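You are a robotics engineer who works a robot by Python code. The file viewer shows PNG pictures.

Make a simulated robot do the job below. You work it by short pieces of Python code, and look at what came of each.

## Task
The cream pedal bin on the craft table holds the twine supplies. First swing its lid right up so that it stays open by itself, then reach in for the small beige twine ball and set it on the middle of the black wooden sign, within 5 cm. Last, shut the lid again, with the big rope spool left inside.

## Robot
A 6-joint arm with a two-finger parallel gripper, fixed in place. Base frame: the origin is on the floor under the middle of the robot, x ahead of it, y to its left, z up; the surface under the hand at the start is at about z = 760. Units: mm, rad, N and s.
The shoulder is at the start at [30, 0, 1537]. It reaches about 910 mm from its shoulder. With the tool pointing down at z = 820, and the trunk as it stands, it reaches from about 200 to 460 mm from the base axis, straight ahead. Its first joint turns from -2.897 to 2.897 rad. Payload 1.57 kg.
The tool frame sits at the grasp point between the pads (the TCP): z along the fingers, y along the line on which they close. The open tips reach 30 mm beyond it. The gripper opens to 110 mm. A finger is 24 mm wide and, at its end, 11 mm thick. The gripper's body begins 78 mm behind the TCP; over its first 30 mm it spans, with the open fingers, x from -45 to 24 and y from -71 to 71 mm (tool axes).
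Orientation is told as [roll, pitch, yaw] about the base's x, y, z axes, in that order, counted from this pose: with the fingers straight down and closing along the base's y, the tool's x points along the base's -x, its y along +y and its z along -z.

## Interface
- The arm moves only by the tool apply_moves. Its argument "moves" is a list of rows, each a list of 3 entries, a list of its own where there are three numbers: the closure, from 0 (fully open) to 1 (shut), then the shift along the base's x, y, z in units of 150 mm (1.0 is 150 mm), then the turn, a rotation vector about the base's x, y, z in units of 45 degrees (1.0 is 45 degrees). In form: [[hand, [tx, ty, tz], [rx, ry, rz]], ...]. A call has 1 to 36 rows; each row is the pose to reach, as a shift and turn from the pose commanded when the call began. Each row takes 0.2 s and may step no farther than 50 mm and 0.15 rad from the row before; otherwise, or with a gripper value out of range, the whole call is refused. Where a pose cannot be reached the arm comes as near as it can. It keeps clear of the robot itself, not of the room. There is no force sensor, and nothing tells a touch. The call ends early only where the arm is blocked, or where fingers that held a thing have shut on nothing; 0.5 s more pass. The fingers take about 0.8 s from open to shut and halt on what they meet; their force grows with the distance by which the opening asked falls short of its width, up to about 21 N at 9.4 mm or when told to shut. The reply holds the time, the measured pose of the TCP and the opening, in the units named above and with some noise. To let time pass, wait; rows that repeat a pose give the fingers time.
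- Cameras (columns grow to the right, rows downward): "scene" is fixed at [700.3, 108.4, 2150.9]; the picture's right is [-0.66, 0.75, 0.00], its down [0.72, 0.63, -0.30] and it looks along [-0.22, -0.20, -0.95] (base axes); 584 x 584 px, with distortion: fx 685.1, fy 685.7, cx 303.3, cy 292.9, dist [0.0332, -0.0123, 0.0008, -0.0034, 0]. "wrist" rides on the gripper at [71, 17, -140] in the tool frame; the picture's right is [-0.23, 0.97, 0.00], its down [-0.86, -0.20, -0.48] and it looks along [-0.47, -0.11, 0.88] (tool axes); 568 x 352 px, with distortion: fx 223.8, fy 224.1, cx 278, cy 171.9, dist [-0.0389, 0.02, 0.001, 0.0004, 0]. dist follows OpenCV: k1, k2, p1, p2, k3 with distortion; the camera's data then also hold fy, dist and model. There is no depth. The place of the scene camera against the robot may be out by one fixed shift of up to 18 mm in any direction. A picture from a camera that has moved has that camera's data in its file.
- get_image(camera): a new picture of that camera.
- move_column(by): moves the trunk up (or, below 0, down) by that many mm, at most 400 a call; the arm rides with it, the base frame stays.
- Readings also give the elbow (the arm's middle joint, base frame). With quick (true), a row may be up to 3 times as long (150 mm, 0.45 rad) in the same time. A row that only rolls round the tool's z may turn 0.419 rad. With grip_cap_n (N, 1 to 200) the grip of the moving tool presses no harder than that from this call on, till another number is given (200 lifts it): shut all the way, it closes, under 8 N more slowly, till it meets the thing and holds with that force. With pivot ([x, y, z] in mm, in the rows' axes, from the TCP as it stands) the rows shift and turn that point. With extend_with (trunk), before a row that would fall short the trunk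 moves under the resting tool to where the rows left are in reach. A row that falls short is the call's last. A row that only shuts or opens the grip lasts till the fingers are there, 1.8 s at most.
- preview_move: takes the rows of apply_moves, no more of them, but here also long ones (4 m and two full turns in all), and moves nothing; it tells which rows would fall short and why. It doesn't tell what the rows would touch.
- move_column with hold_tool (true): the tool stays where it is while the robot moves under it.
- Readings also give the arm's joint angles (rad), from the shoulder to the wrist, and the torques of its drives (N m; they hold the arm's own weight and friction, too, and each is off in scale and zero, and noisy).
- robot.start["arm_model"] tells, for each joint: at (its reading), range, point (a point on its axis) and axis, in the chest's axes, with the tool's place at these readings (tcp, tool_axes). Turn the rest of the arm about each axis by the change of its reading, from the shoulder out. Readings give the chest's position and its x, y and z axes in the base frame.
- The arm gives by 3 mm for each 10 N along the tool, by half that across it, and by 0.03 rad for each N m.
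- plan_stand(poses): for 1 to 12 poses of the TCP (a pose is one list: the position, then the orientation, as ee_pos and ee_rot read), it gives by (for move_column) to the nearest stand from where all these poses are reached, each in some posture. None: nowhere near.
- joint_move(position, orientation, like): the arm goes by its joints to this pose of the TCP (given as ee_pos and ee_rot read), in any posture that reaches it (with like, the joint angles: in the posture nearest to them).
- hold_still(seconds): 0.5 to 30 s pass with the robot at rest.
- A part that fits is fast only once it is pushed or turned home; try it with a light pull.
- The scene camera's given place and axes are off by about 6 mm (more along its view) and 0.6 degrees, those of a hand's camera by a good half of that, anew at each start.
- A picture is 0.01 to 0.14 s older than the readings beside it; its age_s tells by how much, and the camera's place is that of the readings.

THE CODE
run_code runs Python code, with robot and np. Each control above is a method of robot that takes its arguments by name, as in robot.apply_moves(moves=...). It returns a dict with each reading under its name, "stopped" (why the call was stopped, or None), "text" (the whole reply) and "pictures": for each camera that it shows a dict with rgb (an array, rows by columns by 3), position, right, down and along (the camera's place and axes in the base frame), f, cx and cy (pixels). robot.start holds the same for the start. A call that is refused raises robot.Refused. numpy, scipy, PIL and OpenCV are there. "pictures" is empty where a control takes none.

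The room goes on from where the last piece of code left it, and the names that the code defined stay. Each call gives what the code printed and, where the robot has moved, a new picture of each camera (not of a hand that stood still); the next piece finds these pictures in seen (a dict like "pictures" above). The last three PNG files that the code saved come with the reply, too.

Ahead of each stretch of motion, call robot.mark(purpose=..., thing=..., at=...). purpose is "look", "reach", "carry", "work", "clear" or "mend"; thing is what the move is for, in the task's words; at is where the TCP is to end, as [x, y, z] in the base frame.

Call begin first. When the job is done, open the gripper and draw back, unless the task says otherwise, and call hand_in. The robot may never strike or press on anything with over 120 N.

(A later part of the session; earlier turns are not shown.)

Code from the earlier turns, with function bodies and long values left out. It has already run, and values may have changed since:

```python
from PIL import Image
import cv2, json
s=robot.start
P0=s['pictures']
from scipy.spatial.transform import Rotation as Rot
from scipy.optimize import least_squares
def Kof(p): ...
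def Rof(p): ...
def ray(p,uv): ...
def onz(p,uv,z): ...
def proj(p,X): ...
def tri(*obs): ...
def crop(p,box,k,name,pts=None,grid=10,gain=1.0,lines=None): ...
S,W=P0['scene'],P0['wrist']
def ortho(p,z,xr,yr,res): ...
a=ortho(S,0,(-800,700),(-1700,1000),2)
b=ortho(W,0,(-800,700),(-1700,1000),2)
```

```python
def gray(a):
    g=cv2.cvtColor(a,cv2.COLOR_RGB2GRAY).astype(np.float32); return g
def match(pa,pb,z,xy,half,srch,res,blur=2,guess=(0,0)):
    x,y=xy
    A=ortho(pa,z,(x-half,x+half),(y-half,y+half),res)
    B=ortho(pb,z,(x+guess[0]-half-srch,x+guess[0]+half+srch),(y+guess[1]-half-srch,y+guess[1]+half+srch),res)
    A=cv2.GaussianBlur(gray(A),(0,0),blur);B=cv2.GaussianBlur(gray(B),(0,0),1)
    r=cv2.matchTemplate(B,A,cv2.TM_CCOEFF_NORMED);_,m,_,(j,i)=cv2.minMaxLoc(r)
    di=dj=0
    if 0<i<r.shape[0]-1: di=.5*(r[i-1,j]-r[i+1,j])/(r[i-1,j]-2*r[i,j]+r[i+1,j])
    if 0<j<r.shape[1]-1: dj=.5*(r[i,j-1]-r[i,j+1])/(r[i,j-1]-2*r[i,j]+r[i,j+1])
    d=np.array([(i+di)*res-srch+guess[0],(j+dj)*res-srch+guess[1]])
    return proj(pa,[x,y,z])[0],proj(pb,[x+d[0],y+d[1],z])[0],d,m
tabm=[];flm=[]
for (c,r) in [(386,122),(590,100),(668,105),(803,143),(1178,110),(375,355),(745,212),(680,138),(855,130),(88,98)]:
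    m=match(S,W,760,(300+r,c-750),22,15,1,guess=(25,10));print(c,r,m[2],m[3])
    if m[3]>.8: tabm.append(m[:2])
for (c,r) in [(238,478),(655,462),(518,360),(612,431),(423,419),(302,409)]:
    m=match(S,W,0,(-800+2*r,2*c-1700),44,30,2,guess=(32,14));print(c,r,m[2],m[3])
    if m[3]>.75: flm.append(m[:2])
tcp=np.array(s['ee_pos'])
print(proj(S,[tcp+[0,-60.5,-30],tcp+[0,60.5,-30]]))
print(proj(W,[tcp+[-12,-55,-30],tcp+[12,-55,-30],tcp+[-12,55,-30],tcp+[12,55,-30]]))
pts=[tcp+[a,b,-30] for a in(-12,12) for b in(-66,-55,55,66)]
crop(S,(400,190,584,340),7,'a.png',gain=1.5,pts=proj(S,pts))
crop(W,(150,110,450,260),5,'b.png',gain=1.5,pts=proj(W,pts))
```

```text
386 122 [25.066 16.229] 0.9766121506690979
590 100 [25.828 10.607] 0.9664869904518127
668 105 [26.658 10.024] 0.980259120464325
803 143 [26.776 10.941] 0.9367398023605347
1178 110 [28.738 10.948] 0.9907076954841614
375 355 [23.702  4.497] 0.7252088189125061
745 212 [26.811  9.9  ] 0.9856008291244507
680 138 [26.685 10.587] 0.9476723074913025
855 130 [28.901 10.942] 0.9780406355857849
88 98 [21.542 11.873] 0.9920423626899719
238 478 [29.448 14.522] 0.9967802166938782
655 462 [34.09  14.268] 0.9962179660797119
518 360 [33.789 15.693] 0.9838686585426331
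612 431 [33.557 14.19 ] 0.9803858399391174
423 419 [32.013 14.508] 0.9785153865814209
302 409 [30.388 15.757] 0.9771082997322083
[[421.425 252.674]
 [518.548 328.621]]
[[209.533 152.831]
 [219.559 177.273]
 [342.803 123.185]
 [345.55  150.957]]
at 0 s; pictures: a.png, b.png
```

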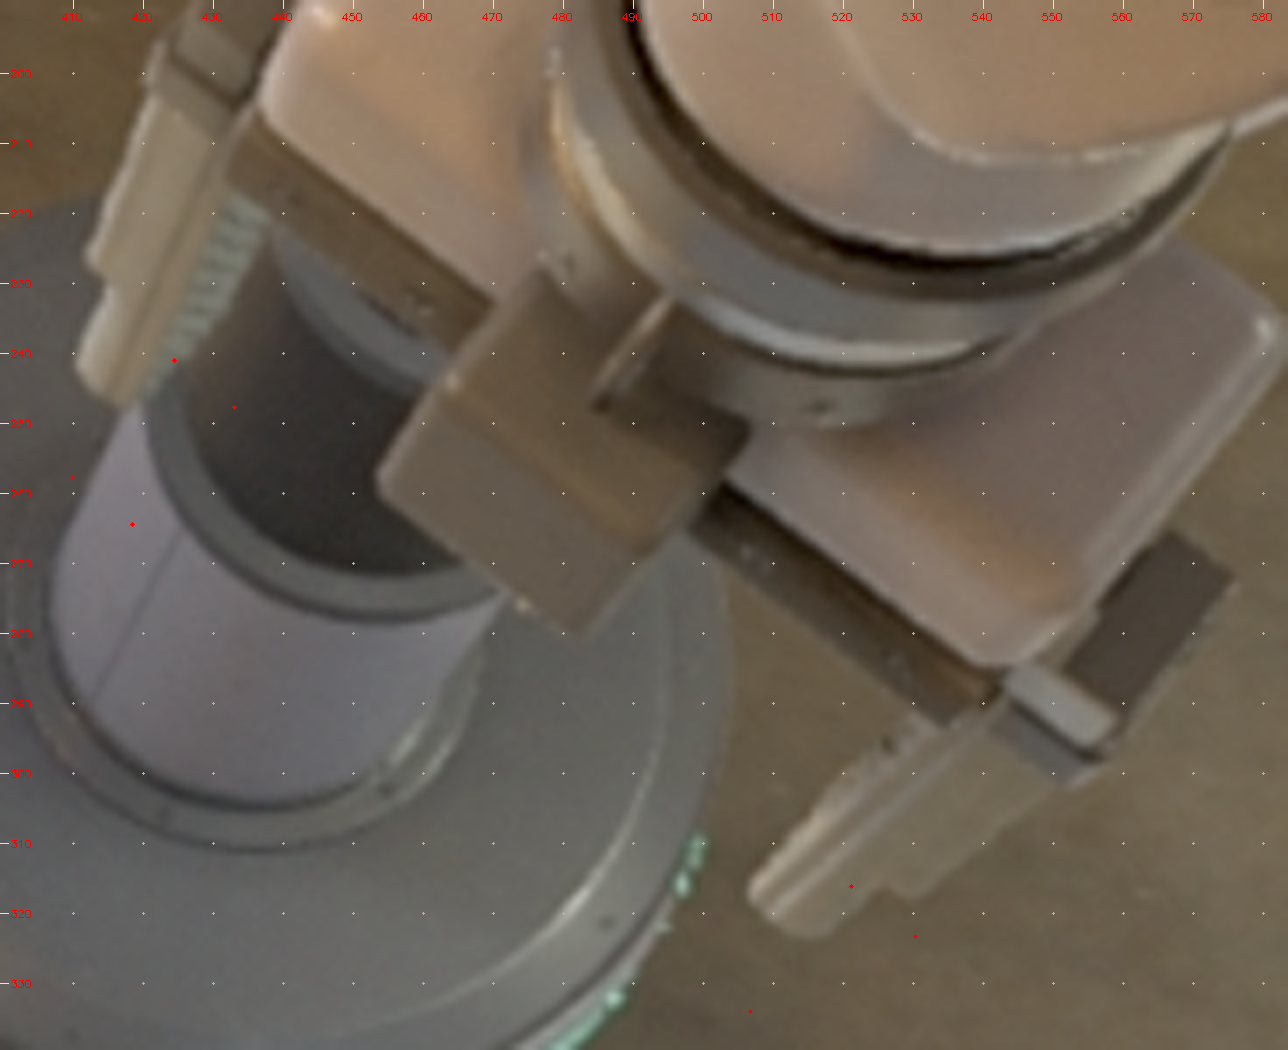

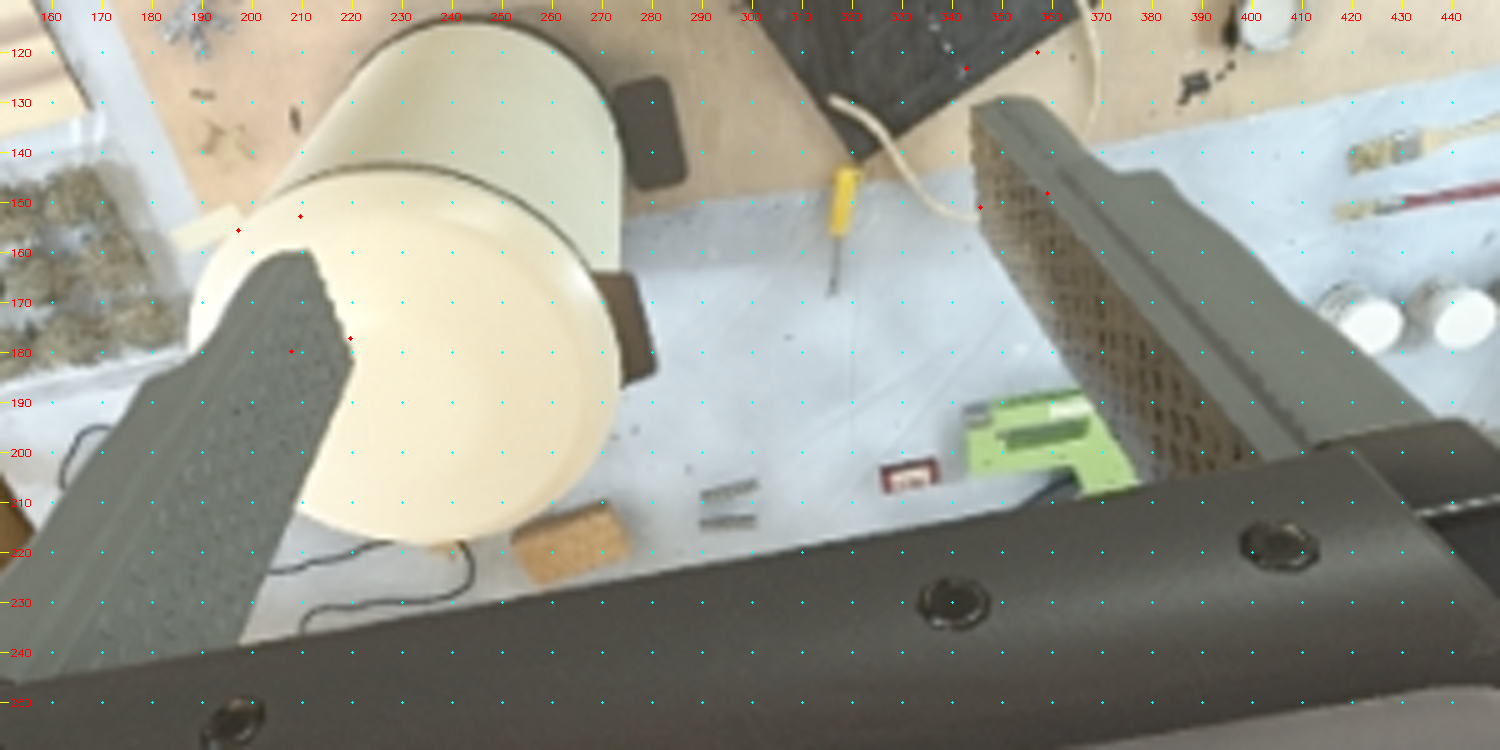

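```python
R0=np.diag([-1.,1,-1])
def Rtool(rot): return Rot.from_euler('xyz',rot).as_matrix()@R0
def rot_of(R): return Rot.from_matrix(R@R0).as_euler('xyz')
def corr(p,e):
    q=dict(p);R=Rof(p)
    q['position']=np.array(p['position'])+R.T@e[:3]
    Rn=Rot.from_rotvec(e[3:]).as_matrix()@R
    q['right'],q['down'],q['along']=Rn;return q
tabm=tabm[1:] if len(tabm)==9 else tabm
tipW=[((-10.4,-55,-30),(211.3,159.5)),((10.4,-55,-30),(220.5,181.8)),((-10.4,55,-30),(343.6,130.8)),((10.4,55,-30),(345.6,155.5))]
tipS=[((10.4,-55,-30),(418,248.3)),((10.4,55,-30),(506.3,317.8))]
def res(x):
    Sc,Wc=corr(S,x[:6]),corr(W,x[6:12]);zt=x[12];r=[]
    for a,b in tabm: r+=list((proj(Wc,onz(Sc,a,zt))[0]-b)/.25)
    for a,b in flm: r+=list((proj(Wc,onz(Sc,a,1))[0]-b)/.25)
    for d,uv in tipW: r+=list((proj(Wc,tcp+d)[0]-uv)/1.5)
    for d,uv in tipS: r+=list((proj(Sc,tcp+d)[0]-uv)/1.5)
    r+=list(x[:3]/11)+list(x[3:6]/.007)+list(x[6:9]/2.5)+list(x[9:12]/.004)+[(zt-760)/5]
    return np.array(r)
f=least_squares(res,np.r_[np.zeros(12),760],x_scale=[1]*3+[.001]*3+[1]*3+[.001]*3+[1])
print(f.x,f.cost);print(np.sqrt(np.diag(np.linalg.inv(f.jac.T@f.jac))));print(f.fun)
eS,eW=f.x[:6],f.x[6:12];Sc,Wc=corr(S,eS),corr(W,eW)
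print('tab root near',tri((Sc,(297.5,413)),(Wc,(267.3,163.7))))
print('tab root far',tri((Sc,(263.5,452.5)),(Wc,(273.7,187.5))))
print('tab tip near',tri((Sc,(307.5,426)),(Wc,(276.3,163.8))))
print('tab tip far',tri((Sc,(279,462)),(Wc,(281.6,184.3))))
print('pedal near',tri((Sc,(323,448.5)),(Wc,(282.8,124))))
print('pedal far',tri((Sc,(291.5,486.5)),(Wc,(287.8,146))))
print('sign c1',tri((Sc,(376,404.3)),(Wc,(281.3,86.1))))
print('sign c2',tri((Sc,(488,437.5)),(Wc,(333,45))))
print('sign c3',tri((Sc,(337.5,550.5)),(Wc,(321,142.5))))
print('sign spot',tri((Sc,(407,513)),(Wc,(328,103.7))))
```

```text
[  3.192  10.652  -4.77    0.006   0.004  -0.006  -0.708  -3.82   -1.595  -0.004   0.001   0.002 762.214] 8.64953888414479
[2.74  2.475 3.268 0.003 0.003 0.003 0.804 0.847 1.41  0.003 0.003 0.003 2.984]
[ 0.023 -0.121  0.506 -0.65  -0.345  0.392  0.264  0.734  0.039 -0.076 -0.288 -0.387 -0.618 -1.616 -0.577  1.313 -0.093 -0.275 -0.43   0.253  0.313 -0.092
  0.147  0.34   0.444 -0.243  0.347  0.005  0.397  0.337 -0.073 -0.664 -0.01   0.423  0.199 -0.319  0.203 -0.089  0.096 -0.967  0.29   0.968 -0.434  0.852
  0.63  -0.92  -0.283 -1.528 -0.638 -0.985  0.231  0.476  0.443]
tab root near (array([ 619.729,   23.653, 1112.79 ]), [0.3, 0.3])
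tab root far (array([ 696.047,   23.669, 1117.772]), [0.1, 0.1])
tab tip near (array([ 624.662,   47.899, 1114.824]), [0.4, 0.4])
tab tip far (array([ 691.244,   49.055, 1116.79 ]), [0.7, 0.7])
pedal near (array([612.107,  75.753, 795.391]), [0.5, 0.5])
pedal far (array([704.713,  76.159, 804.253]), [0.5, 0.5])
sign c1 (array([474.76 , 100.264, 767.99 ]), [0.1, 0.1])
sign c2 (array([380.788, 308.747, 768.041]), [0.2, 0.2])
sign c3 (array([734.983, 216.407, 768.764]), [0.9, 0.9])
sign spot (array([592.951, 277.942, 713.409]), [3.6, 3.6])
at 0 s; pictures: none, as the robot has not moved
```

```python
def fitcirc(P):
    P=np.array(P)[:,:2];A=np.c_[2*P,np.ones(len(P))];c=np.linalg.lstsq(A,(P**2).sum(1),rcond=None)[0]
    r=np.sqrt(c[2]+c[0]**2+c[1]**2);return c[:2],round(r,1),round(np.std(np.linalg.norm(P-c[:2],axis=1)),2)
lidS=[(225,301.7),(200,305),(260,310),(280,323.7),(296,346),(304.2,380),(140,387),(143.3,360),(150,423),(170,448),(200,462.3),(222,465.2),(250,459.5),(283,437)]
lidW=[(228,143.5),(215,145.3),(240,145),(250,149),(260,156),(267,164.5),(272,175),(273.6,186),(271,199),(260,212),(238,218.5),(222,216.7),(211,212.8),(187.5,174),(190.5,163.5),(200,153)]
for z in(1090,1100,1110,1115,1120,1130):
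    print(z,fitcirc([onz(Sc,u,z) for u in lidS]),fitcirc([onz(Wc,u,z) for u in lidW]))
baseS=[(210,466),(222,471),(240,473.7),(256,471.5),(268,466.5),(275,462),(304,405)]
baseW=[(243,112.2),(232,114.7),(222,121.5),(255,114.5),(265,121.5),(271,129)]
for z in(762,770,780):
    print(z,fitcirc([onz(Sc,u,z) for u in baseS]+[onz(Wc,u,z) for u in baseW]))
for z in (1100,1110,1120): print('hinge',onz(Sc,(150,345.5),z),onz(Sc,(180,314.5),z))
sg=[onz(Wc,u,768) for u in [(281.3,86.1),(333,45),(369.8,110),(321,142.5)]];print(sg,np.mean(sg,0))
am=s['arm_model']
```

```text
1090 (array([ 656.033, -100.598]), np.float64(127.5), np.float64(0.88)) (array([ 673.984, -104.924]), np.float64(131.6), np.float64(1.33))
1100 (array([656.512, -98.536]), np.float64(126.3), np.float64(0.88)) (array([ 668.54 , -101.108]), np.float64(129.3), np.float64(1.31))
1110 (array([656.991, -96.474]), np.float64(125.1), np.float64(0.87)) (array([663.095, -97.292]), np.float64(127.0), np.float64(1.29))
1115 (array([657.231, -95.444]), np.float64(124.5), np.float64(0.86)) (array([660.373, -95.383]), np.float64(125.9), np.float64(1.27))
1120 (array([657.471, -94.413]), np.float64(123.9), np.float64(0.86)) (array([657.65 , -93.475]), np.float64(124.7), np.float64(1.26))
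1130 (array([657.95 , -92.351]), np.float64(122.7), np.float64(0.85)) (array([652.205, -89.659]), np.float64(122.4), np.float64(1.24))
762 (array([658.916, -99.463]), np.float64(124.2), np.float64(1.03))
770 (array([658.118, -98.745]), np.float64(124.6), np.float64(0.68))
780 (array([657.09 , -97.839]), np.float64(125.1), np.float64(0.73))
hinge [ 689.769 -221.669 1100.   ] [ 623.021 -220.977 1100.   ]
hinge [ 689.933 -218.437 1110.   ] [ 623.818 -217.752 1110.   ]
hinge [ 690.096 -215.205 1120.   ] [ 624.616 -214.526 1120.   ]
[array([474.759, 100.343, 768.   ]), array([380.842, 308.567, 768.   ]), array([641.553, 425.81 , 768.   ]), array([735.369, 215.555, 768.   ])] [558.131 262.569 768.   ]
at 0 s; pictures: none, as the robot has not moved
```

```python
AT=np.array(am['at']);PT=np.array(am['point']);AX=np.array(am['axis']);RG=np.array(am['range'])
def fk(q,zc):
    R=np.eye(3);t=np.zeros(3);pts=[]
    for i in range(7):
        pts.append(R@PT[i]+t+[0,0,zc])
        if i==2: continue
        Ri=Rot.from_rotvec(AX[i]/np.linalg.norm(AX[i])*(q[i]-AT[i])).as_matrix()
        t=R@(PT[i]-Ri@PT[i])+t;R=R@Ri
    return R@np.array(am['tcp'])+t+[0,0,zc],R@np.array(am['tool_axes']).T,np.array(pts)
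IDX=[0,1,3,4,5,6]
def ik(p,R,zc,q0):
    def full(x):
        q=np.zeros(7);q[IDX]=x;return q
    def r(x):
        a,b,_=fk(full(x),zc);return np.r_[a-p,200*Rot.from_matrix(b@R.T).as_rotvec()]
    x0=np.clip(np.array(q0)[IDX],RG[IDX,0]+1e-4,RG[IDX,1]-1e-4)
    f=least_squares(r,x0,bounds=(RG[IDX,0],RG[IDX,1]));return full(f.x),np.linalg.norm(f.fun)
Rx=lambda d:Rot.from_euler('x',d,degrees=True).as_matrix()
Ry=lambda d:Rot.from_euler('y',d,degrees=True).as_matrix()
Rz=lambda d:Rot.from_euler('z',d,degrees=True).as_matrix()
def slerp(Ra,Rb,t): return Rot.from_rotvec(t*Rot.from_matrix(Rb@Ra.T).as_rotvec()).as_matrix()@Ra
H=np.array([658,-221,1110.])
for sgn in(-1,1):
  Rg=np.array([[0,sgn,0],[0,0,sgn],[1,0,0.]]).T
  for zc in(1300,):
    q=AT.copy();print('xtool y sign',sgn,zc)
    p0=tcp+[0,0,zc-1536.5];p1=np.array([560,44,1115.])
    for t in np.linspace(0,1,9):
        q,e=ik(p0+(p1-p0)*t,slerp(R0,Rg,t),zc,q)
        if t in(.5,1):print(' app',t,q,round(e,1))
    for th in range(0,121,15):
        p=H+Rx(th)@(np.array([630,44,1115.])-H);q,e=ik(p,Rx(th)@Rg,zc,q);print(' ',th,p,q,round(e,1))
for zc in(1250,1300,1340):
  for p in([558,262,800],[658,-97,1000],[658,-97,1180],[658,-97,920]):
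    q,e=ik(np.array(p,float),R0,zc,AT);print(zc,p,q,round(e,1))
```

```text
xtool y sign -1 1300
 app 0.5 [-0.461  0.32   0.     2.263 -1.808  0.741  1.052] 0.0
 app 1.0 [-0.455  0.935  0.     2.194 -2.862  1.693  1.021] 78.1
  0 [ 630.   44. 1115.] [-0.357  0.969  0.     1.97  -2.862  1.486  0.98 ] 75.3
  15 [ 630.      33.676 1183.417] [-0.314  0.759  0.     2.07  -2.862  1.357  1.232] 70.7
  30 [ 630.       5.997 1246.83 ] [-0.234  0.565  0.     2.127 -2.862  1.186  1.491] 69.0
  45 [ 630.     -37.152 1300.919] [-0.125  0.41   0.     2.135 -2.862  0.991  1.766] 70.9
  60 [ 630.     -92.83  1341.997] [ 0.002  0.312  0.     2.095 -2.862  0.797  2.053] 77.5
  75 [ 630.    -157.243 1367.264] [ 0.134  0.281  0.     2.018 -2.862  0.629  2.345] 88.8
  90 [ 630. -226. 1375.] [ 0.258  0.31   0.     1.915 -2.862  0.498  2.631] 103.4
  105 [ 630.    -294.417 1364.676] [ 0.367  0.39   0.     1.795 -2.862  0.405  2.905] 119.2
  120 [ 630.    -357.83  1336.997] [ 0.444  0.513  0.     1.702 -2.862  0.443  3.002] 137.7
xtool y sign 1 1300
 app 0.5 [ 0.033  0.248  0.     2.384  2.046  0.518 -1.598] 0.0
 app 1.0 [-0.152  1.07   0.     2.275  2.511  2.214 -2.325] 0.0
  0 [ 630.   44. 1115.] [-0.123  1.074  0.     2.055  2.657  1.893 -2.179] 0.0
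  15 [ 630.      33.676 1183.417] [-0.094  0.868  0.     2.157  2.696  1.751 -1.86 ] 0.0
  30 [ 630.       5.997 1246.83 ] [-0.017  0.676  0.     2.215  2.694  1.575 -1.517] 0.0
  45 [ 630.     -37.152 1300.919] [ 0.104  0.523  0.     2.223  2.634  1.392 -1.138] 0.0
  60 [ 630.     -92.83  1341.997] [ 0.254  0.431  0.     2.178  2.504  1.244 -0.721] 0.0
  75 [ 630.    -157.243 1367.264] [ 0.415  0.414  0.     2.087  2.321  1.164 -0.288] 0.0
  90 [ 630. -226. 1375.] [0.564 0.467 0.    1.959 2.129 1.153 0.121] 0.0
  105 [ 630.    -294.417 1364.676] [0.69  0.575 0.    1.803 1.966 1.183 0.485] 0.0
  120 [ 630.    -357.83  1336.997] [0.787 0.722 0.    1.627 1.843 1.227 0.808] 0.0
1250 [558, 262, 800] [-0.461  1.471  0.     0.913 -0.232  0.883  0.229] 0.0
1250 [658, -97, 1000] [ 0.153  1.193  0.     0.81  -0.379  1.344 -0.532] 0.0
1250 [658, -97, 1180] [ 0.153  1.075  0.     0.478 -0.628  1.936 -0.781] 0.0
1250 [658, -97, 920] [ 0.153  1.349  0.     0.745 -0.34   1.231 -0.493] 0.0
1300 [558, 262, 800] [-0.461  1.634  0.     0.726 -0.24   0.912  0.22 ] 0.0
1300 [658, -97, 1000] [ 0.153  1.284  0.     0.783 -0.351  1.264 -0.504] 0.0
1300 [658, -97, 1180] [ 0.153  1.057  0.     0.672 -0.515  1.695 -0.668] 0.0
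1300 [658, -97, 920] [ 0.153  1.48   0.     0.632 -0.333  1.21  -0.486] 0.0
1340 [558, 262, 800] [-0.461  1.826  0.     0.441 -0.273  1.022  0.187] 0.0
1340 [658, -97, 1000] [ 0.153  1.373  0.     0.728 -0.337  1.223 -0.491] 0.0
1340 [658, -97, 1180] [ 0.153  1.08   0.     0.752 -0.46   1.56  -0.613] 0.0
1340 [658, -97, 920] [ 0.153  1.626  0.     0.451 -0.347  1.252 -0.5  ] 0.0
at 0 s; pictures: none, as the robot has not moved
```

```python
def Rfork(psi,sgn=1):
    a=np.radians(psi);z=np.array([np.sin(a),-np.cos(a),0]);x=sgn*np.array([np.cos(a),np.sin(a),0]);return np.array([x,np.cross(z,x),z]).T
for psi,sgn,zc in[(75,1,1280),(60,1,1280),(45,-1,1280),(30,-1,1280)]:
    Rg=Rfork(psi,sgn);q=AT.copy();print(psi,sgn,zc,np.degrees(Rot.from_matrix(Rg@R0.T).magnitude()))
    pg=np.array([660,43,1115.])-30*Rg[:,2]
    p0=tcp+[0,0,zc-1536.5];p1=pg-70*Rg[:,2]
    for t in np.linspace(0,1,11):
        q,e=ik(p0+(p1-p0)*t,slerp(R0,Rg,t),zc,q);print(' app %.1f'%t,q,round(e,1))
    for th in range(0,121,30):
        p=H+Rx(th)@(pg-H);q,e=ik(p,Rx(th)@Rg,zc,q);print(' ',th,p,q,round(e,1),fk(q,zc)[2][5])
```

```text
75 1 1280 129.0065716046778
 app 0.0 [-0.237  0.225  0.     1.754 -0.389  1.374 -0.152] 0.0
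 app 0.1 [-0.184  0.167  0.     1.896 -0.203  1.074 -0.011] 0.0
 app 0.2 [-0.141  0.126  0.     2.042  0.009  0.761  0.083] 0.0
 app 0.3 [-0.111  0.111  0.     2.184  0.34   0.44   0.049] 0.0
 app 0.4 [-0.099  0.134  0.     2.314  1.43   0.194 -0.784] 0.0
 app 0.5 [-0.11   0.205  0.     2.42   2.662  0.418 -1.979] 0.0
 app 0.6 [-0.144  0.332  0.     2.487  2.862  0.816 -2.212] 0.3
 app 0.7 [-0.18   0.509  0.     2.505  2.862  1.244 -2.273] 4.8
 app 0.8 [-0.237  0.703  0.     2.463  2.862  1.63  -2.296] 8.7
 app 0.9 [-0.289  0.888  0.     2.367  2.862  1.943 -2.29 ] 15.3
 app 1.0 [-0.326  1.055  0.     2.23   2.862  2.188 -2.276] 25.7
  0 [ 631.022   50.765 1115.   ] [-0.214  1.069  0.     2.039  2.862  1.955 -2.224] 28.0 [ 387.321   77.78  1097.684]
  30 [ 631.022   11.855 1250.212] [-0.047  0.581  0.     2.231  2.862  1.404 -1.486] 37.7 [ 385.487   16.88  1259.072]
  60 [ 631.022  -89.448 1347.855] [ 0.173  0.259  0.     2.108  2.862  0.666 -0.628] 4.1 [ 395.364  -63.858 1401.756]
  90 [ 631.022 -226.    1381.765] [0.553 0.336 0.    1.83  1.844 0.695 0.701] 0.0 [ 396.292 -225.917 1444.62 ]
  120 [ 631.022 -361.212 1342.855] [0.82  0.68  0.    1.413 1.388 1.084 1.33 ] 0.0 [ 396.283 -392.576 1397.286]
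60 1 1280 138.59037789072914
 app 0.0 [-0.237  0.225  0.     1.754 -0.389  1.374 -0.152] 0.0
 app 0.1 [-0.204  0.162  0.     1.903 -0.227  1.052  0.049] 0.0
 app 0.2 [-0.185  0.118  0.     2.055 -0.074  0.711  0.244] 0.0
 app 0.3 [-0.187  0.105  0.     2.2    0.077  0.346  0.443] 0.0
 app 0.4 [-0.212  0.137  0.     2.324  0.334 -0.047  0.559] 0.0
 app 0.5 [-0.262  0.226  0.     2.413  0.447 -0.462  0.863] 0.0
 app 0.6 [-0.331  0.37   0.     2.448  0.66  -0.873  1.126] 0.0
 app 0.7 [-0.409  0.546  0.     2.417  0.909 -1.236  1.4  ] 0.0
 app 0.8 [-0.482  0.725  0.     2.318  1.175 -1.51   1.656] 0.0
 app 0.9 [-0.537  0.889  0.     2.162  1.435 -1.695  1.863] 0.0
 app 1.0 [-0.572  1.037  0.     1.959  1.671 -1.819  2.013] 0.0
  0 [ 634.019   58.    1115.   ] [-0.428  1.07   0.     1.821  1.489 -1.713  1.888] 0.0 [ 423.531  179.424 1114.985]
  30 [ 634.019   18.121 1253.83 ] [-0.304  0.532  0.     2.018  1.287 -1.091  1.827] 0.0 [ 423.531  123.288 1314.525]
  60 [ 634.019  -85.83  1354.121] [ 0.064  0.223  0.     1.943  1.034 -0.276  1.767] 0.0 [ 423.532  -25.097 1459.266]
  90 [ 634.019 -226.    1389.   ] [0.521 0.33  0.    1.617 1.012 0.568 1.608] 0.0 [ 423.533 -225.964 1510.427]
  120 [ 634.019 -364.83  1349.121] [0.824 0.766 0.    1.069 0.863 1.226 1.765] 0.0 [ 423.532 -425.522 1454.291]
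45 -1 1280 98.42105811814942
 app 0.0 [-0.237  0.225  0.     1.754 -0.389  1.374 -0.152] 0.0
 app 0.1 [-0.321  0.268  0.     1.756 -0.544  1.306 -0.026] 0.0
 app 0.2 [-0.399  0.322  0.     1.762 -0.716  1.258  0.106] 0.0
 app 0.3 [-0.468  0.386  0.     1.769 -0.903  1.236  0.239] 0.0
 app 0.4 [-0.527  0.462  0.     1.776 -1.1    1.242  0.367] 0.0
 app 0.5 [-0.576  0.55   0.     1.777 -1.3    1.276  0.48 ] 0.0
 app 0.6 [-0.613  0.649  0.     1.772 -1.5    1.34   0.571] 0.0
 app 0.7 [-0.638  0.758  0.     1.755 -1.695  1.43   0.633] 0.0
 app 0.8 [-0.65   0.876  0.     1.726 -1.889  1.545  0.662] 0.0
 app 0.9 [-0.649  1.001  0.     1.681 -2.083  1.68   0.653] 0.0
 app 1.0 [-0.635  1.13   0.     1.618 -2.286  1.831  0.604] 0.0
  0 [ 638.787   64.213 1115.   ] [-0.495  1.153  0.     1.548 -2.371  1.742  0.61 ] 0.0 [ 466.983  236.064 1115.085]
  30 [ 638.787   23.502 1256.937] [-0.376  0.594  0.     1.774 -1.96   1.151  0.805] 0.0 [ 466.993  172.297 1342.936]
  60 [ 638.787  -82.724 1359.502] [-0.007  0.284  0.     1.69  -1.038  0.552  0.315] 0.0 [ 466.968    3.118 1508.359]
  90 [ 638.787 -226.    1395.213] [ 0.477  0.42   0.     1.302  0.261  0.881 -0.955] 0.0 [ 466.919 -226.033 1566.999]
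  120 [ 638.787 -367.937 1354.502] [ 0.804  1.124  0.     0.221  0.313  1.768 -1.069] 2.8 [ 464.105 -450.865 1501.764]
30 -1 1280 93.84096571625813
 app 0.0 [-0.237  0.225  0.     1.754 -0.389  1.374 -0.152] 0.0
 app 0.1 [-0.323  0.29   0.     1.725 -0.554  1.345 -0.023] 0.0
 app 0.2 [-0.4    0.366  0.     1.694 -0.727  1.342  0.095] 0.0
 app 0.3 [-0.466  0.453  0.     1.661 -0.904  1.365  0.199] 0.0
 app 0.4 [-0.523  0.549  0.     1.622 -1.081  1.41   0.282] 0.0
 app 0.5 [-0.568  0.656  0.     1.577 -1.254  1.476  0.342] 0.0
 app 0.6 [-0.603  0.771  0.     1.521 -1.426  1.56   0.375] 0.0
 app 0.7 [-0.627  0.893  0.     1.454 -1.598  1.659  0.381] 0.0
 app 0.8 [-0.641  1.023  0.     1.371 -1.773  1.771  0.358] 0.0
 app 0.9 [-0.645  1.159  0.     1.271 -1.956  1.892  0.302] 0.0
 app 1.0 [-0.638  1.303  0.     1.147 -2.153  2.016  0.212] 0.0
  0 [ 645.      68.981 1115.   ] [-0.515  1.293  0.     1.171 -2.189  1.903  0.281] 0.0 [ 523.508  279.43  1115.087]
  30 [ 645.      27.631 1259.321] [-0.402  0.722  0.     1.449 -1.679  1.394  0.385] 0.0 [ 523.514  209.844 1364.622]
  60 [ 645.     -80.34  1363.631] [-0.05   0.431  0.     1.35  -0.907  1.049 -0.092] 0.0 [ 523.485   24.808 1545.913]
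  90 [ 645.    -226.    1399.981] [ 0.43   0.635  0.     0.81  -0.192  1.447 -0.871] 0.0 [ 523.452 -226.039 1610.397]
  120 [ 645.    -370.321 1358.631] [ 0.772  1.095  0.     0.221  0.149  1.862 -1.072] 44.3 [ 473.514 -432.152 1519.68 ]
at 0 s; pictures: none, as the robot has not moved
```

```python
CMD={'p':tcp.copy(),'R':R0.copy(),'g':0.0}
gap=lambda mm:float(np.clip(1-mm/110,0,1))
def rows_of(poses):
    return [[float(g),[float(v) for v in (np.array(p)-CMD['p'])/150],[float(v) for v in Rot.from_matrix(R@CMD['R'].T).as_rotvec()/(np.pi/4)]] for p,R,g in poses]
LOG=[]
def show(r):
    LOG.append(r)
    print('stopped',r['stopped'],'t',r['time'],'pos',r['ee_pos'],'rot',r['ee_rot'],'gap',r['finger_gap'])
    print(' q',r['joint angles'],'tau',r['joint torques'],'chest',r['chest position'])
    print(' err',np.array(r['ee_pos'])-CMD['p'],Rot.from_matrix(Rtool(r['ee_rot'])@CMD['R'].T).as_rotvec())
def go(poses,**k):
    r=robot.apply_moves(moves=rows_of(poses),**k)
    CMD['p'],CMD['R'],CMD['g']=np.array(poses[-1][0],float),poses[-1][1],poses[-1][2]
    show(r)
    if r['stopped']: print(r['text'])
    return r
def timed(fn,vmax=40,wmax=.125,up=3,down=3):
    # sample path fn(u)->(p,R,g) into rows with a trapezoid speed profile
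    us=np.linspace(0,1,401);P=[fn(u) for u in us]
    d=[max(np.linalg.norm(P[i+1][0]-P[i][0])/vmax,Rot.from_matrix(P[i+1][1]@P[i][1].T).magnitude()/wmax,1e-9) for i in range(400)]
    c=np.r_[0,np.cumsum(d)];n=1
    while True:
        w=np.array([min(1,(i+1)/up,(n-i)/down) for i in range(n)])
        if w.sum()>=c[-1]:break
        n+=1
    return [fn(float(np.interp(x,c,us))) for x in np.cumsum(w)/w.sum()*c[-1]]
def line(p1,R1,g1,frm=None):
    p0,Ra,g0=frm if frm else (CMD['p'].copy(),CMD['R'].copy(),CMD['g']);p1=np.array(p1,float)
    return lambda u:(p0+(p1-p0)*u,slerp(Ra,R1,u),g0+(g1-g0)*u)
Rg=Rfork(35,-1)
tipc=np.array([660,40,1116.])
pg=tipc-30*Rg[:,2];pre=pg-45*Rg[:,2]
q=np.array([-0.515,1.293,0,1.171,-2.189,1.903,0.281])
print(ik(pre,Rg,1320,q))
for th in range(0,121,15):
    p=H+Rx(th)@(pg-H);q,e=ik(p,Rx(th)@Rg,1320,q);print(' ',th,p,q,round(e,1))
robot.mark(purpose='reach',thing='lid of the cream pedal bin',at=[float(v) for v in pre])
r=robot.move_column(by=-216);CMD['p']=CMD['p']+[0,0,-216];show(r)
W1=robot.get_image(camera='wrist')['pictures']['wrist']
ps=timed(line(pre,Rg,gap(50)));print(len(ps))
pv=robot.preview_move(moves=rows_of(ps));print(pv['text'])
```

```text
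(array([-0.591,  1.329,  0.   ,  1.261, -2.196,  1.896,  0.411]), np.float64(1.2119084581717266e-13))
  0 [ 642.793   64.575 1116.   ] [-0.508  1.335  0.     1.245 -2.236  1.835  0.433] 0.0
  15 [ 642.793   53.291 1189.708] [-0.478  1.016  0.     1.469 -2.016  1.563  0.588] 0.0
  30 [ 642.793   23.315 1257.983] [-0.392  0.737  0.     1.595 -1.791  1.273  0.631] 0.0
  45 [ 642.793  -23.311 1316.174] [-0.243  0.521  0.     1.628 -1.481  0.983  0.527] 0.0
  60 [ 642.793  -83.409 1360.315] [-0.034  0.401  0.     1.568 -0.974  0.766  0.17 ] 0.0
  75 [ 642.793 -152.883 1387.397] [ 0.211  0.402  0.     1.415 -0.344  0.786 -0.419] 0.0
  90 [ 642.793 -227.    1395.575] [ 0.447  0.534  0.     1.158  0.032  1.066 -0.861] 0.0
  105 [ 642.793 -300.708 1384.291] [ 0.64   0.815  0.     0.721  0.133  1.497 -1.073] 0.0
  120 [ 642.793 -368.983 1354.315] [ 0.781  1.163  0.     0.221  0.204  1.819 -1.102] 21.2
stopped None t 3.1 pos [436.2, 99.4, 1313.3] rot [0.0, 0.001, 0.001] gap 109.9
 q [-0.237, 0.225, 0.0, 1.754, -0.389, 1.374, -0.152] tau [-0.17, -9.77, 0.13, -3.85, -0.03, -0.15, 0.15] chest [1.7, -0.5, 1321.7]
 err [0.5 1.5 1.6] [-0.     0.001  0.001]
16
every row is in reach
at 3 s; pictures: scene, wrist
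```

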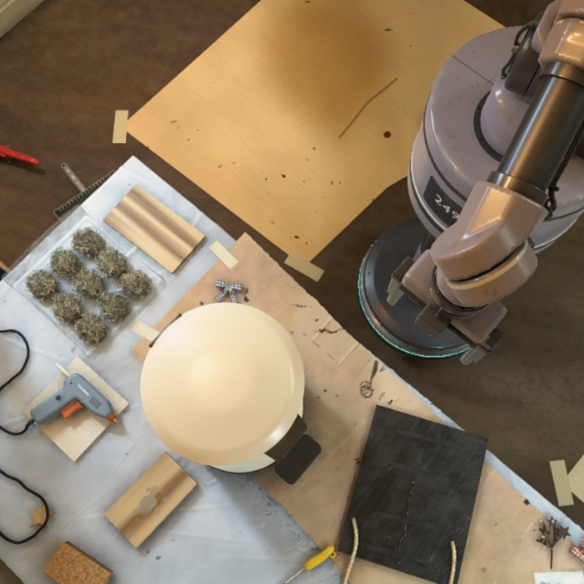

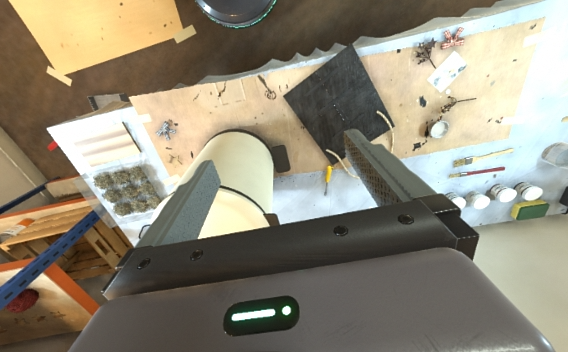

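```python
S1=seen['scene'];r1=r
r=go(ps);r2=r
W2=robot.get_image(camera='wrist')['pictures']['wrist'];S2=robot.get_image(camera='scene')['pictures']['scene']
tabpts=[[619.7,23.7,1115],[696,23.7,1115],[624.7,48.5,1115],[691.2,48.5,1115]]
circ=lambda c,r,z,n=72:np.array([[c[0]+r*np.cos(a),c[1]+r*np.sin(a),z] for a in np.linspace(0,2*np.pi,n,endpoint=False)])
crop(W2,(150,0,420,260),5,'a.png',pts=proj(corr(W2,eW),np.r_[tabpts,circ((658,-97),125,1115)]))
crop(S2,(240,380,400,520),8,'b.png',gain=1.5)
```

```text
stopped None t 6.8 pos [616.6, 101.6, 1117.2] rot [-1.568, 0.004, 0.611] gap 50.0
 q [-0.592, 1.33, 0.0, 1.258, -2.194, 1.895, 0.407] tau [0.01, -17.39, 0.13, -1.89, -1.0, 0.26, 0.07] chest [1.8, -0.5, 1321.7]
 err [-0.382  0.164  1.2  ] [-0.     0.005  0.   ]
at 7 s; pictures: scene, wrist, a.png, b.png
```

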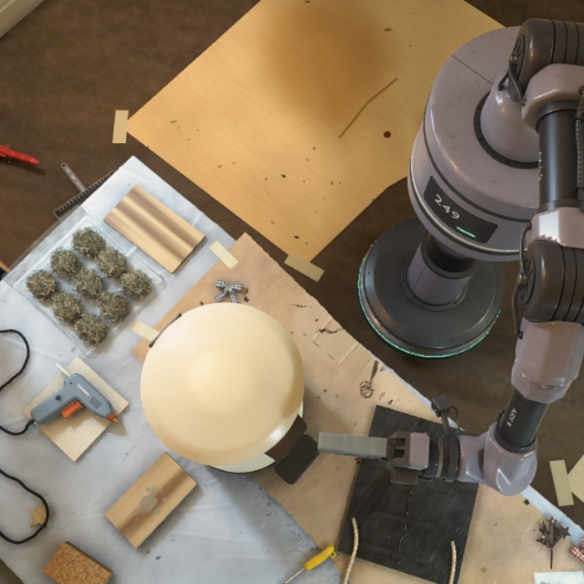

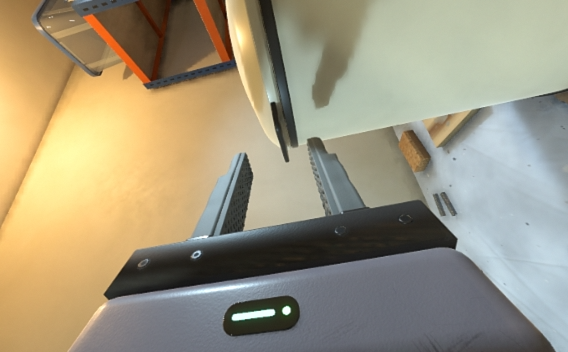

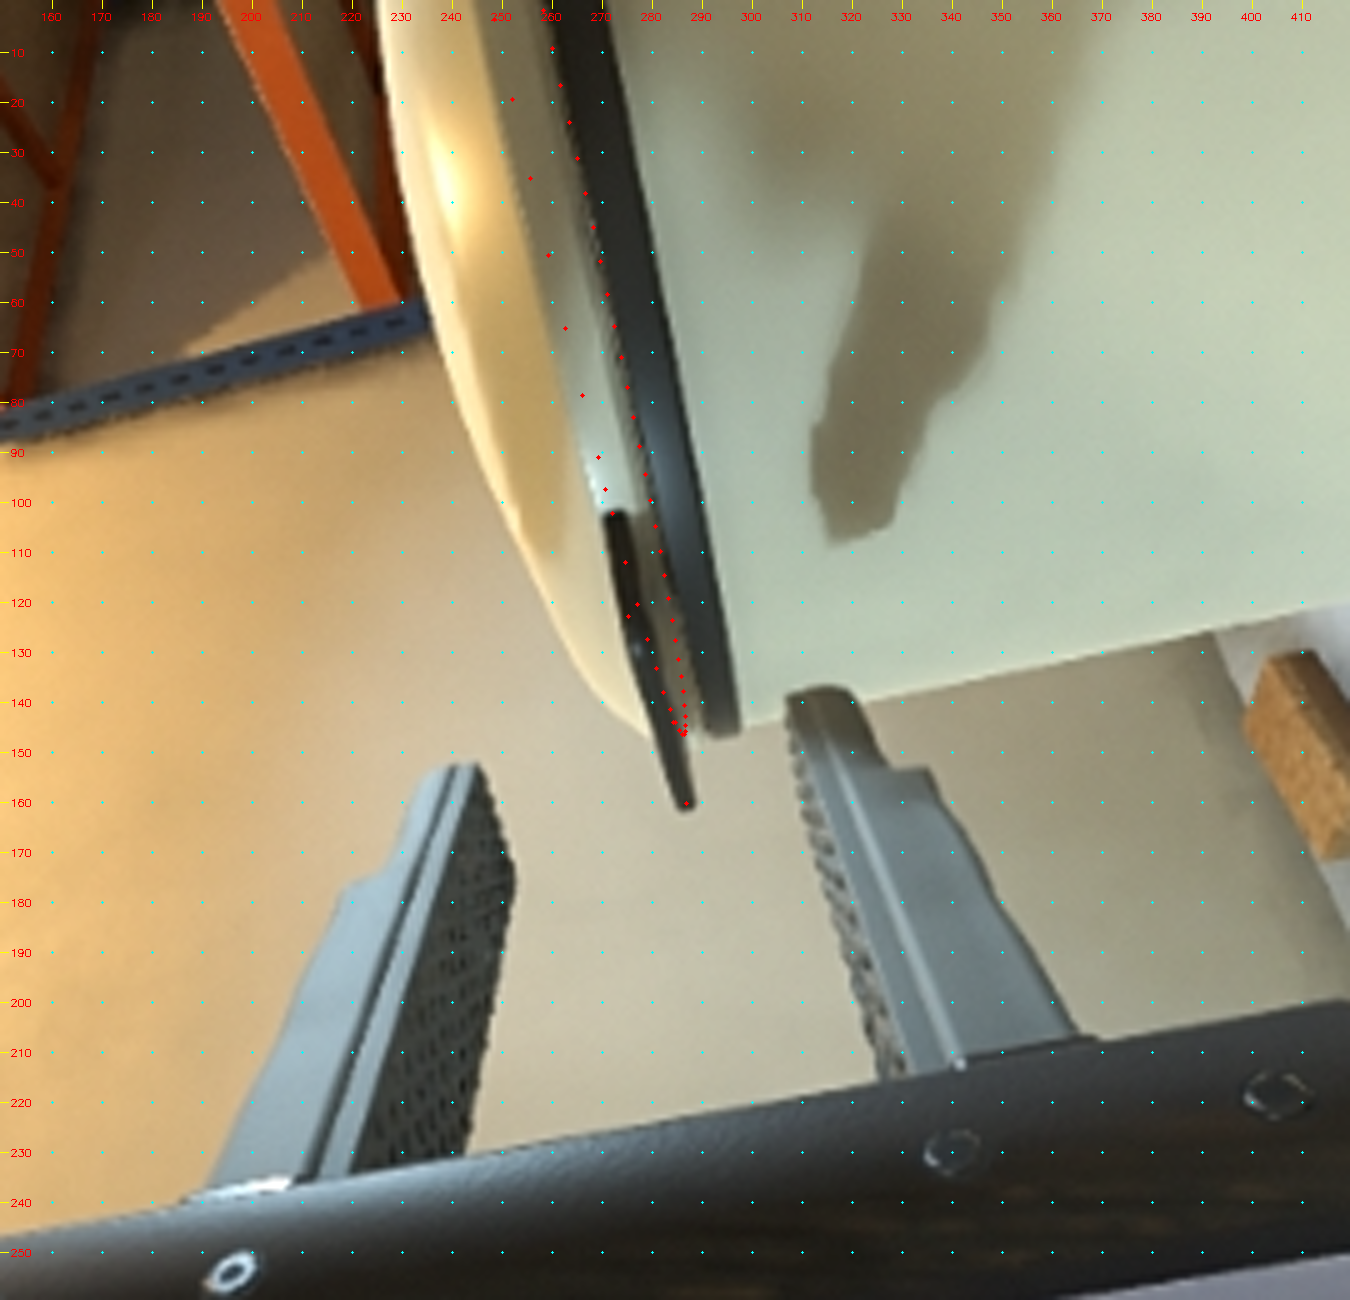

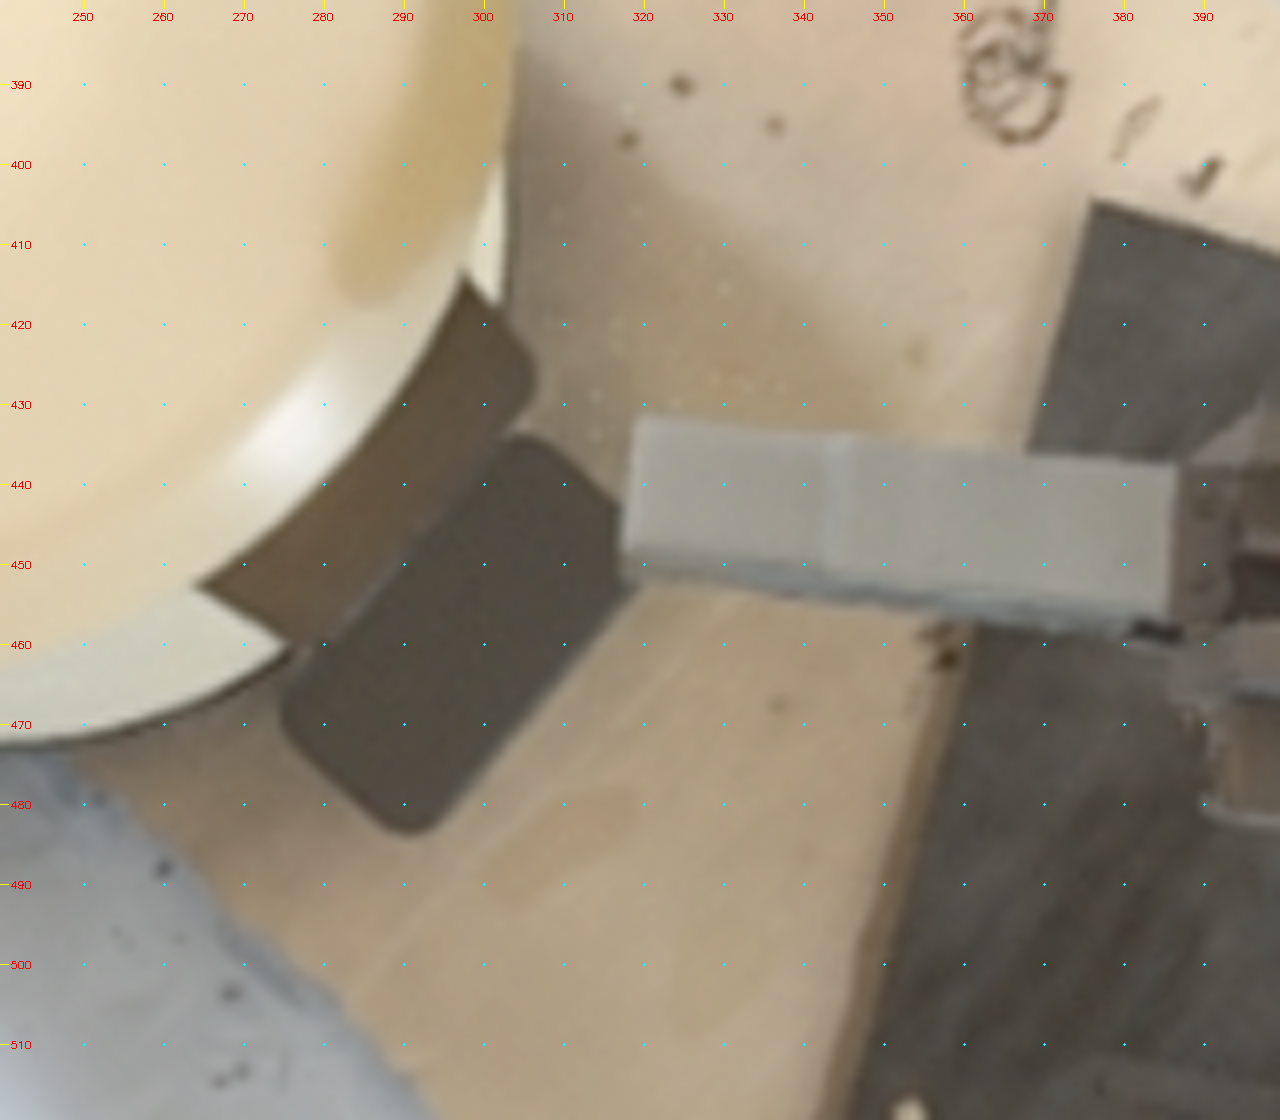

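```python
Rm=Rtool(r2['ee_rot']);pm=np.array(r2['ee_pos'])
print([pm+Rm@[x,-35,30] for x in(12,-12)],[onz(Sc,u,1152) for u in[(319,431.5),(317,448)]])
W2c=corr(W2,eW);W1c=corr(W1,eW)
print('root near',tri((Sc,(297.5,413)),(W2c,(272.5,101.5))))
print('tip far',tri((Sc,(279,461)),(W2c,(286.7,161.8))))
for uv in[(294,147),(290,147),(297.6,146.5),(330,138.5),(380,128)]:
    o,d=ray(W2c,uv);c=np.array([658,-97]);t=(c-o[:2])@d[:2]/(d[:2]@d[:2]);X=o+t*d;print(uv,X,np.linalg.norm(X[:2]-c))
imgs=[robot.get_image(camera='scene')['pictures']['scene']['rgb'].astype(float) for i in range(4)]
crop(np.mean(imgs,0).astype(np.uint8),(135,300,200,365),16,'a.png',pts=proj(Sc,[[x,y,1112] for x in(625,658,690) for y in(-216,-220,-224)]))
```

```text
[array([ 624.152,   70.144, 1152.164]), array([ 643.81 ,   83.912, 1152.068])] [array([ 622.689,   67.615, 1152.   ]), array([ 642.095,   80.417, 1152.   ])]
root near (array([ 621.166,   24.864, 1114.441]), [1.9, 1.9])
tip far (array([ 690.735,   49.655, 1115.47 ]), [1.0, 1.0])
(294, 147) [ 727.107   10.498 1104.952] 127.7949729009696
(290, 147) [ 726.903    9.322 1110.156] 126.69692562729962
(297.6, 146.5) [ 727.168   10.861 1100.162] 128.13346545321536
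(330, 138.5) [ 726.894    9.268 1056.712] 126.64656634045592
(380, 128) [726.892   9.256 992.032] 126.6348853051373
at 7 s; pictures: a.png
```

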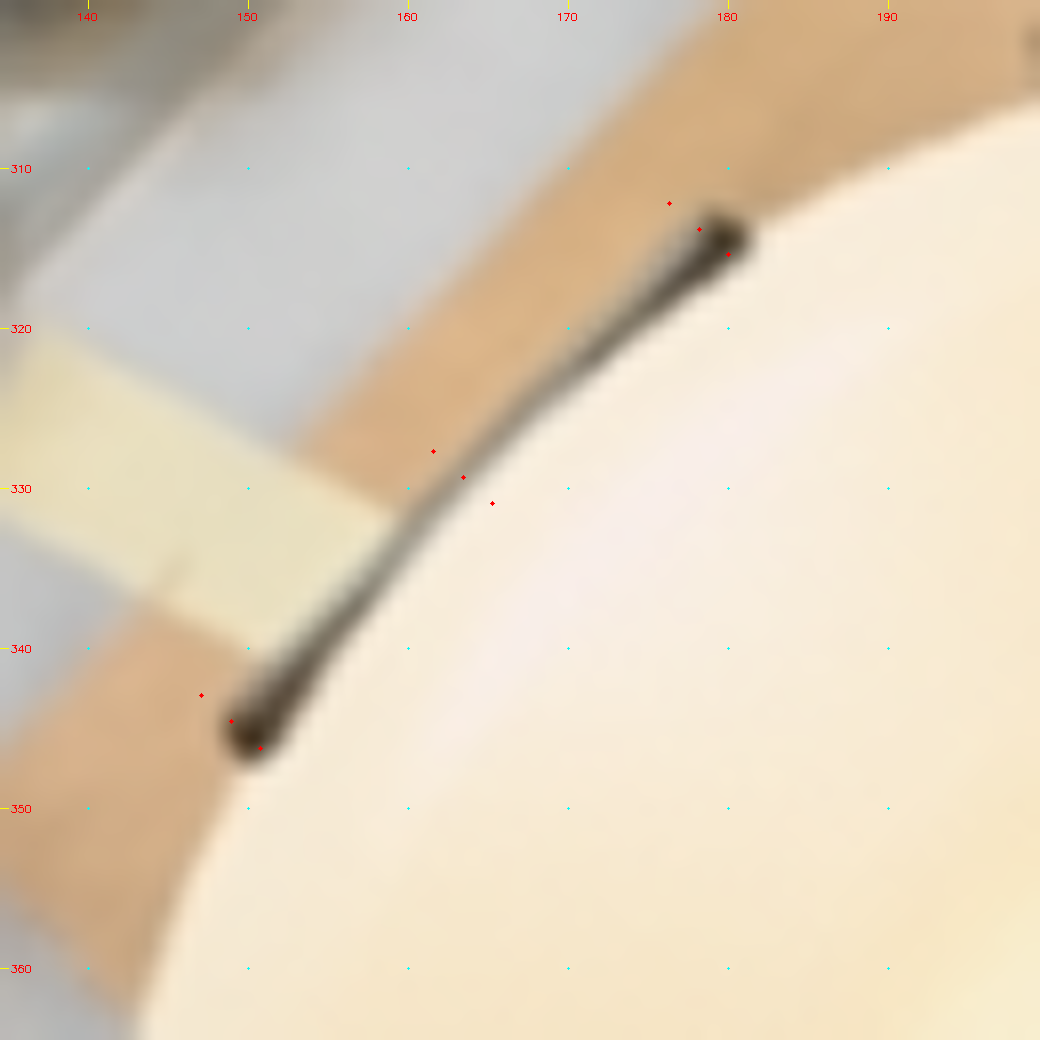

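```python
H=np.array([659,-217,1111.])
tipc=np.array([661,41,1114.]);pg=tipc-30*Rg[:,2]
def arcpose(th,g,inw=0.):
    return H+Rx(th)@(pg-[0,inw,0]-H),Rx(th)@Rg,g
robot.mark(purpose='reach',thing='tab of the bin lid',at=[float(v) for v in pg])
r=go(timed(line(pg,Rg,gap(24)),vmax=18,up=2,down=3))
W3=robot.get_image(camera='wrist')['pictures']['wrist'];S3=robot.get_image(camera='scene')['pictures']['scene']
if not r['stopped']:
    robot.mark(purpose='work',thing='lid of the cream pedal bin',at=[float(v) for v in arcpose(50,0,3)[0]])
    r=go(timed(lambda u:arcpose(50*u,gap(24),3*np.clip((50*u-6)/10,0,1)),vmax=25,wmax=.085));r4=r
W4=robot.get_image(camera='wrist')['pictures']['wrist'];S4=robot.get_image(camera='scene')['pictures']['scene']
crop(W3,(200,60,380,240),5,'a.png');crop(W4,(200,60,380,240),5,'b.png');crop(S4,(100,260,340,500),5,'c.png',gain=1.3)
```

```text
stopped None t 8.0 pos [645.1, 65.5, 1115.6] rot [-1.57, 0.003, 0.608] gap 24.2
 q [-0.51, 1.346, 0.0, 1.23, -2.232, 1.836, 0.422] tau [0.41, -17.97, 0.51, -2.32, -0.93, 0.28, 0.05] chest [1.7, -0.5, 1321.6]
 err [ 1.307 -0.075  1.6  ] [-0.001  0.003 -0.003]
stopped None t 11.1 pos [644.2, -38.5, 1327.1] rot [-0.796, -0.455, 0.424] gap 24.3
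 q [-0.185, 0.48, 0.0, 1.621, -1.351, 0.89, 0.466] tau [-0.28, -13.24, 0.24, -4.31, -1.01, -0.09, 0.05] chest [1.8, -0.5, 1321.6]
 err [0.407 1.091 0.005] [0.001 0.    0.002]
at 11 s; pictures: scene, wrist, a.png, b.png, c.png
```

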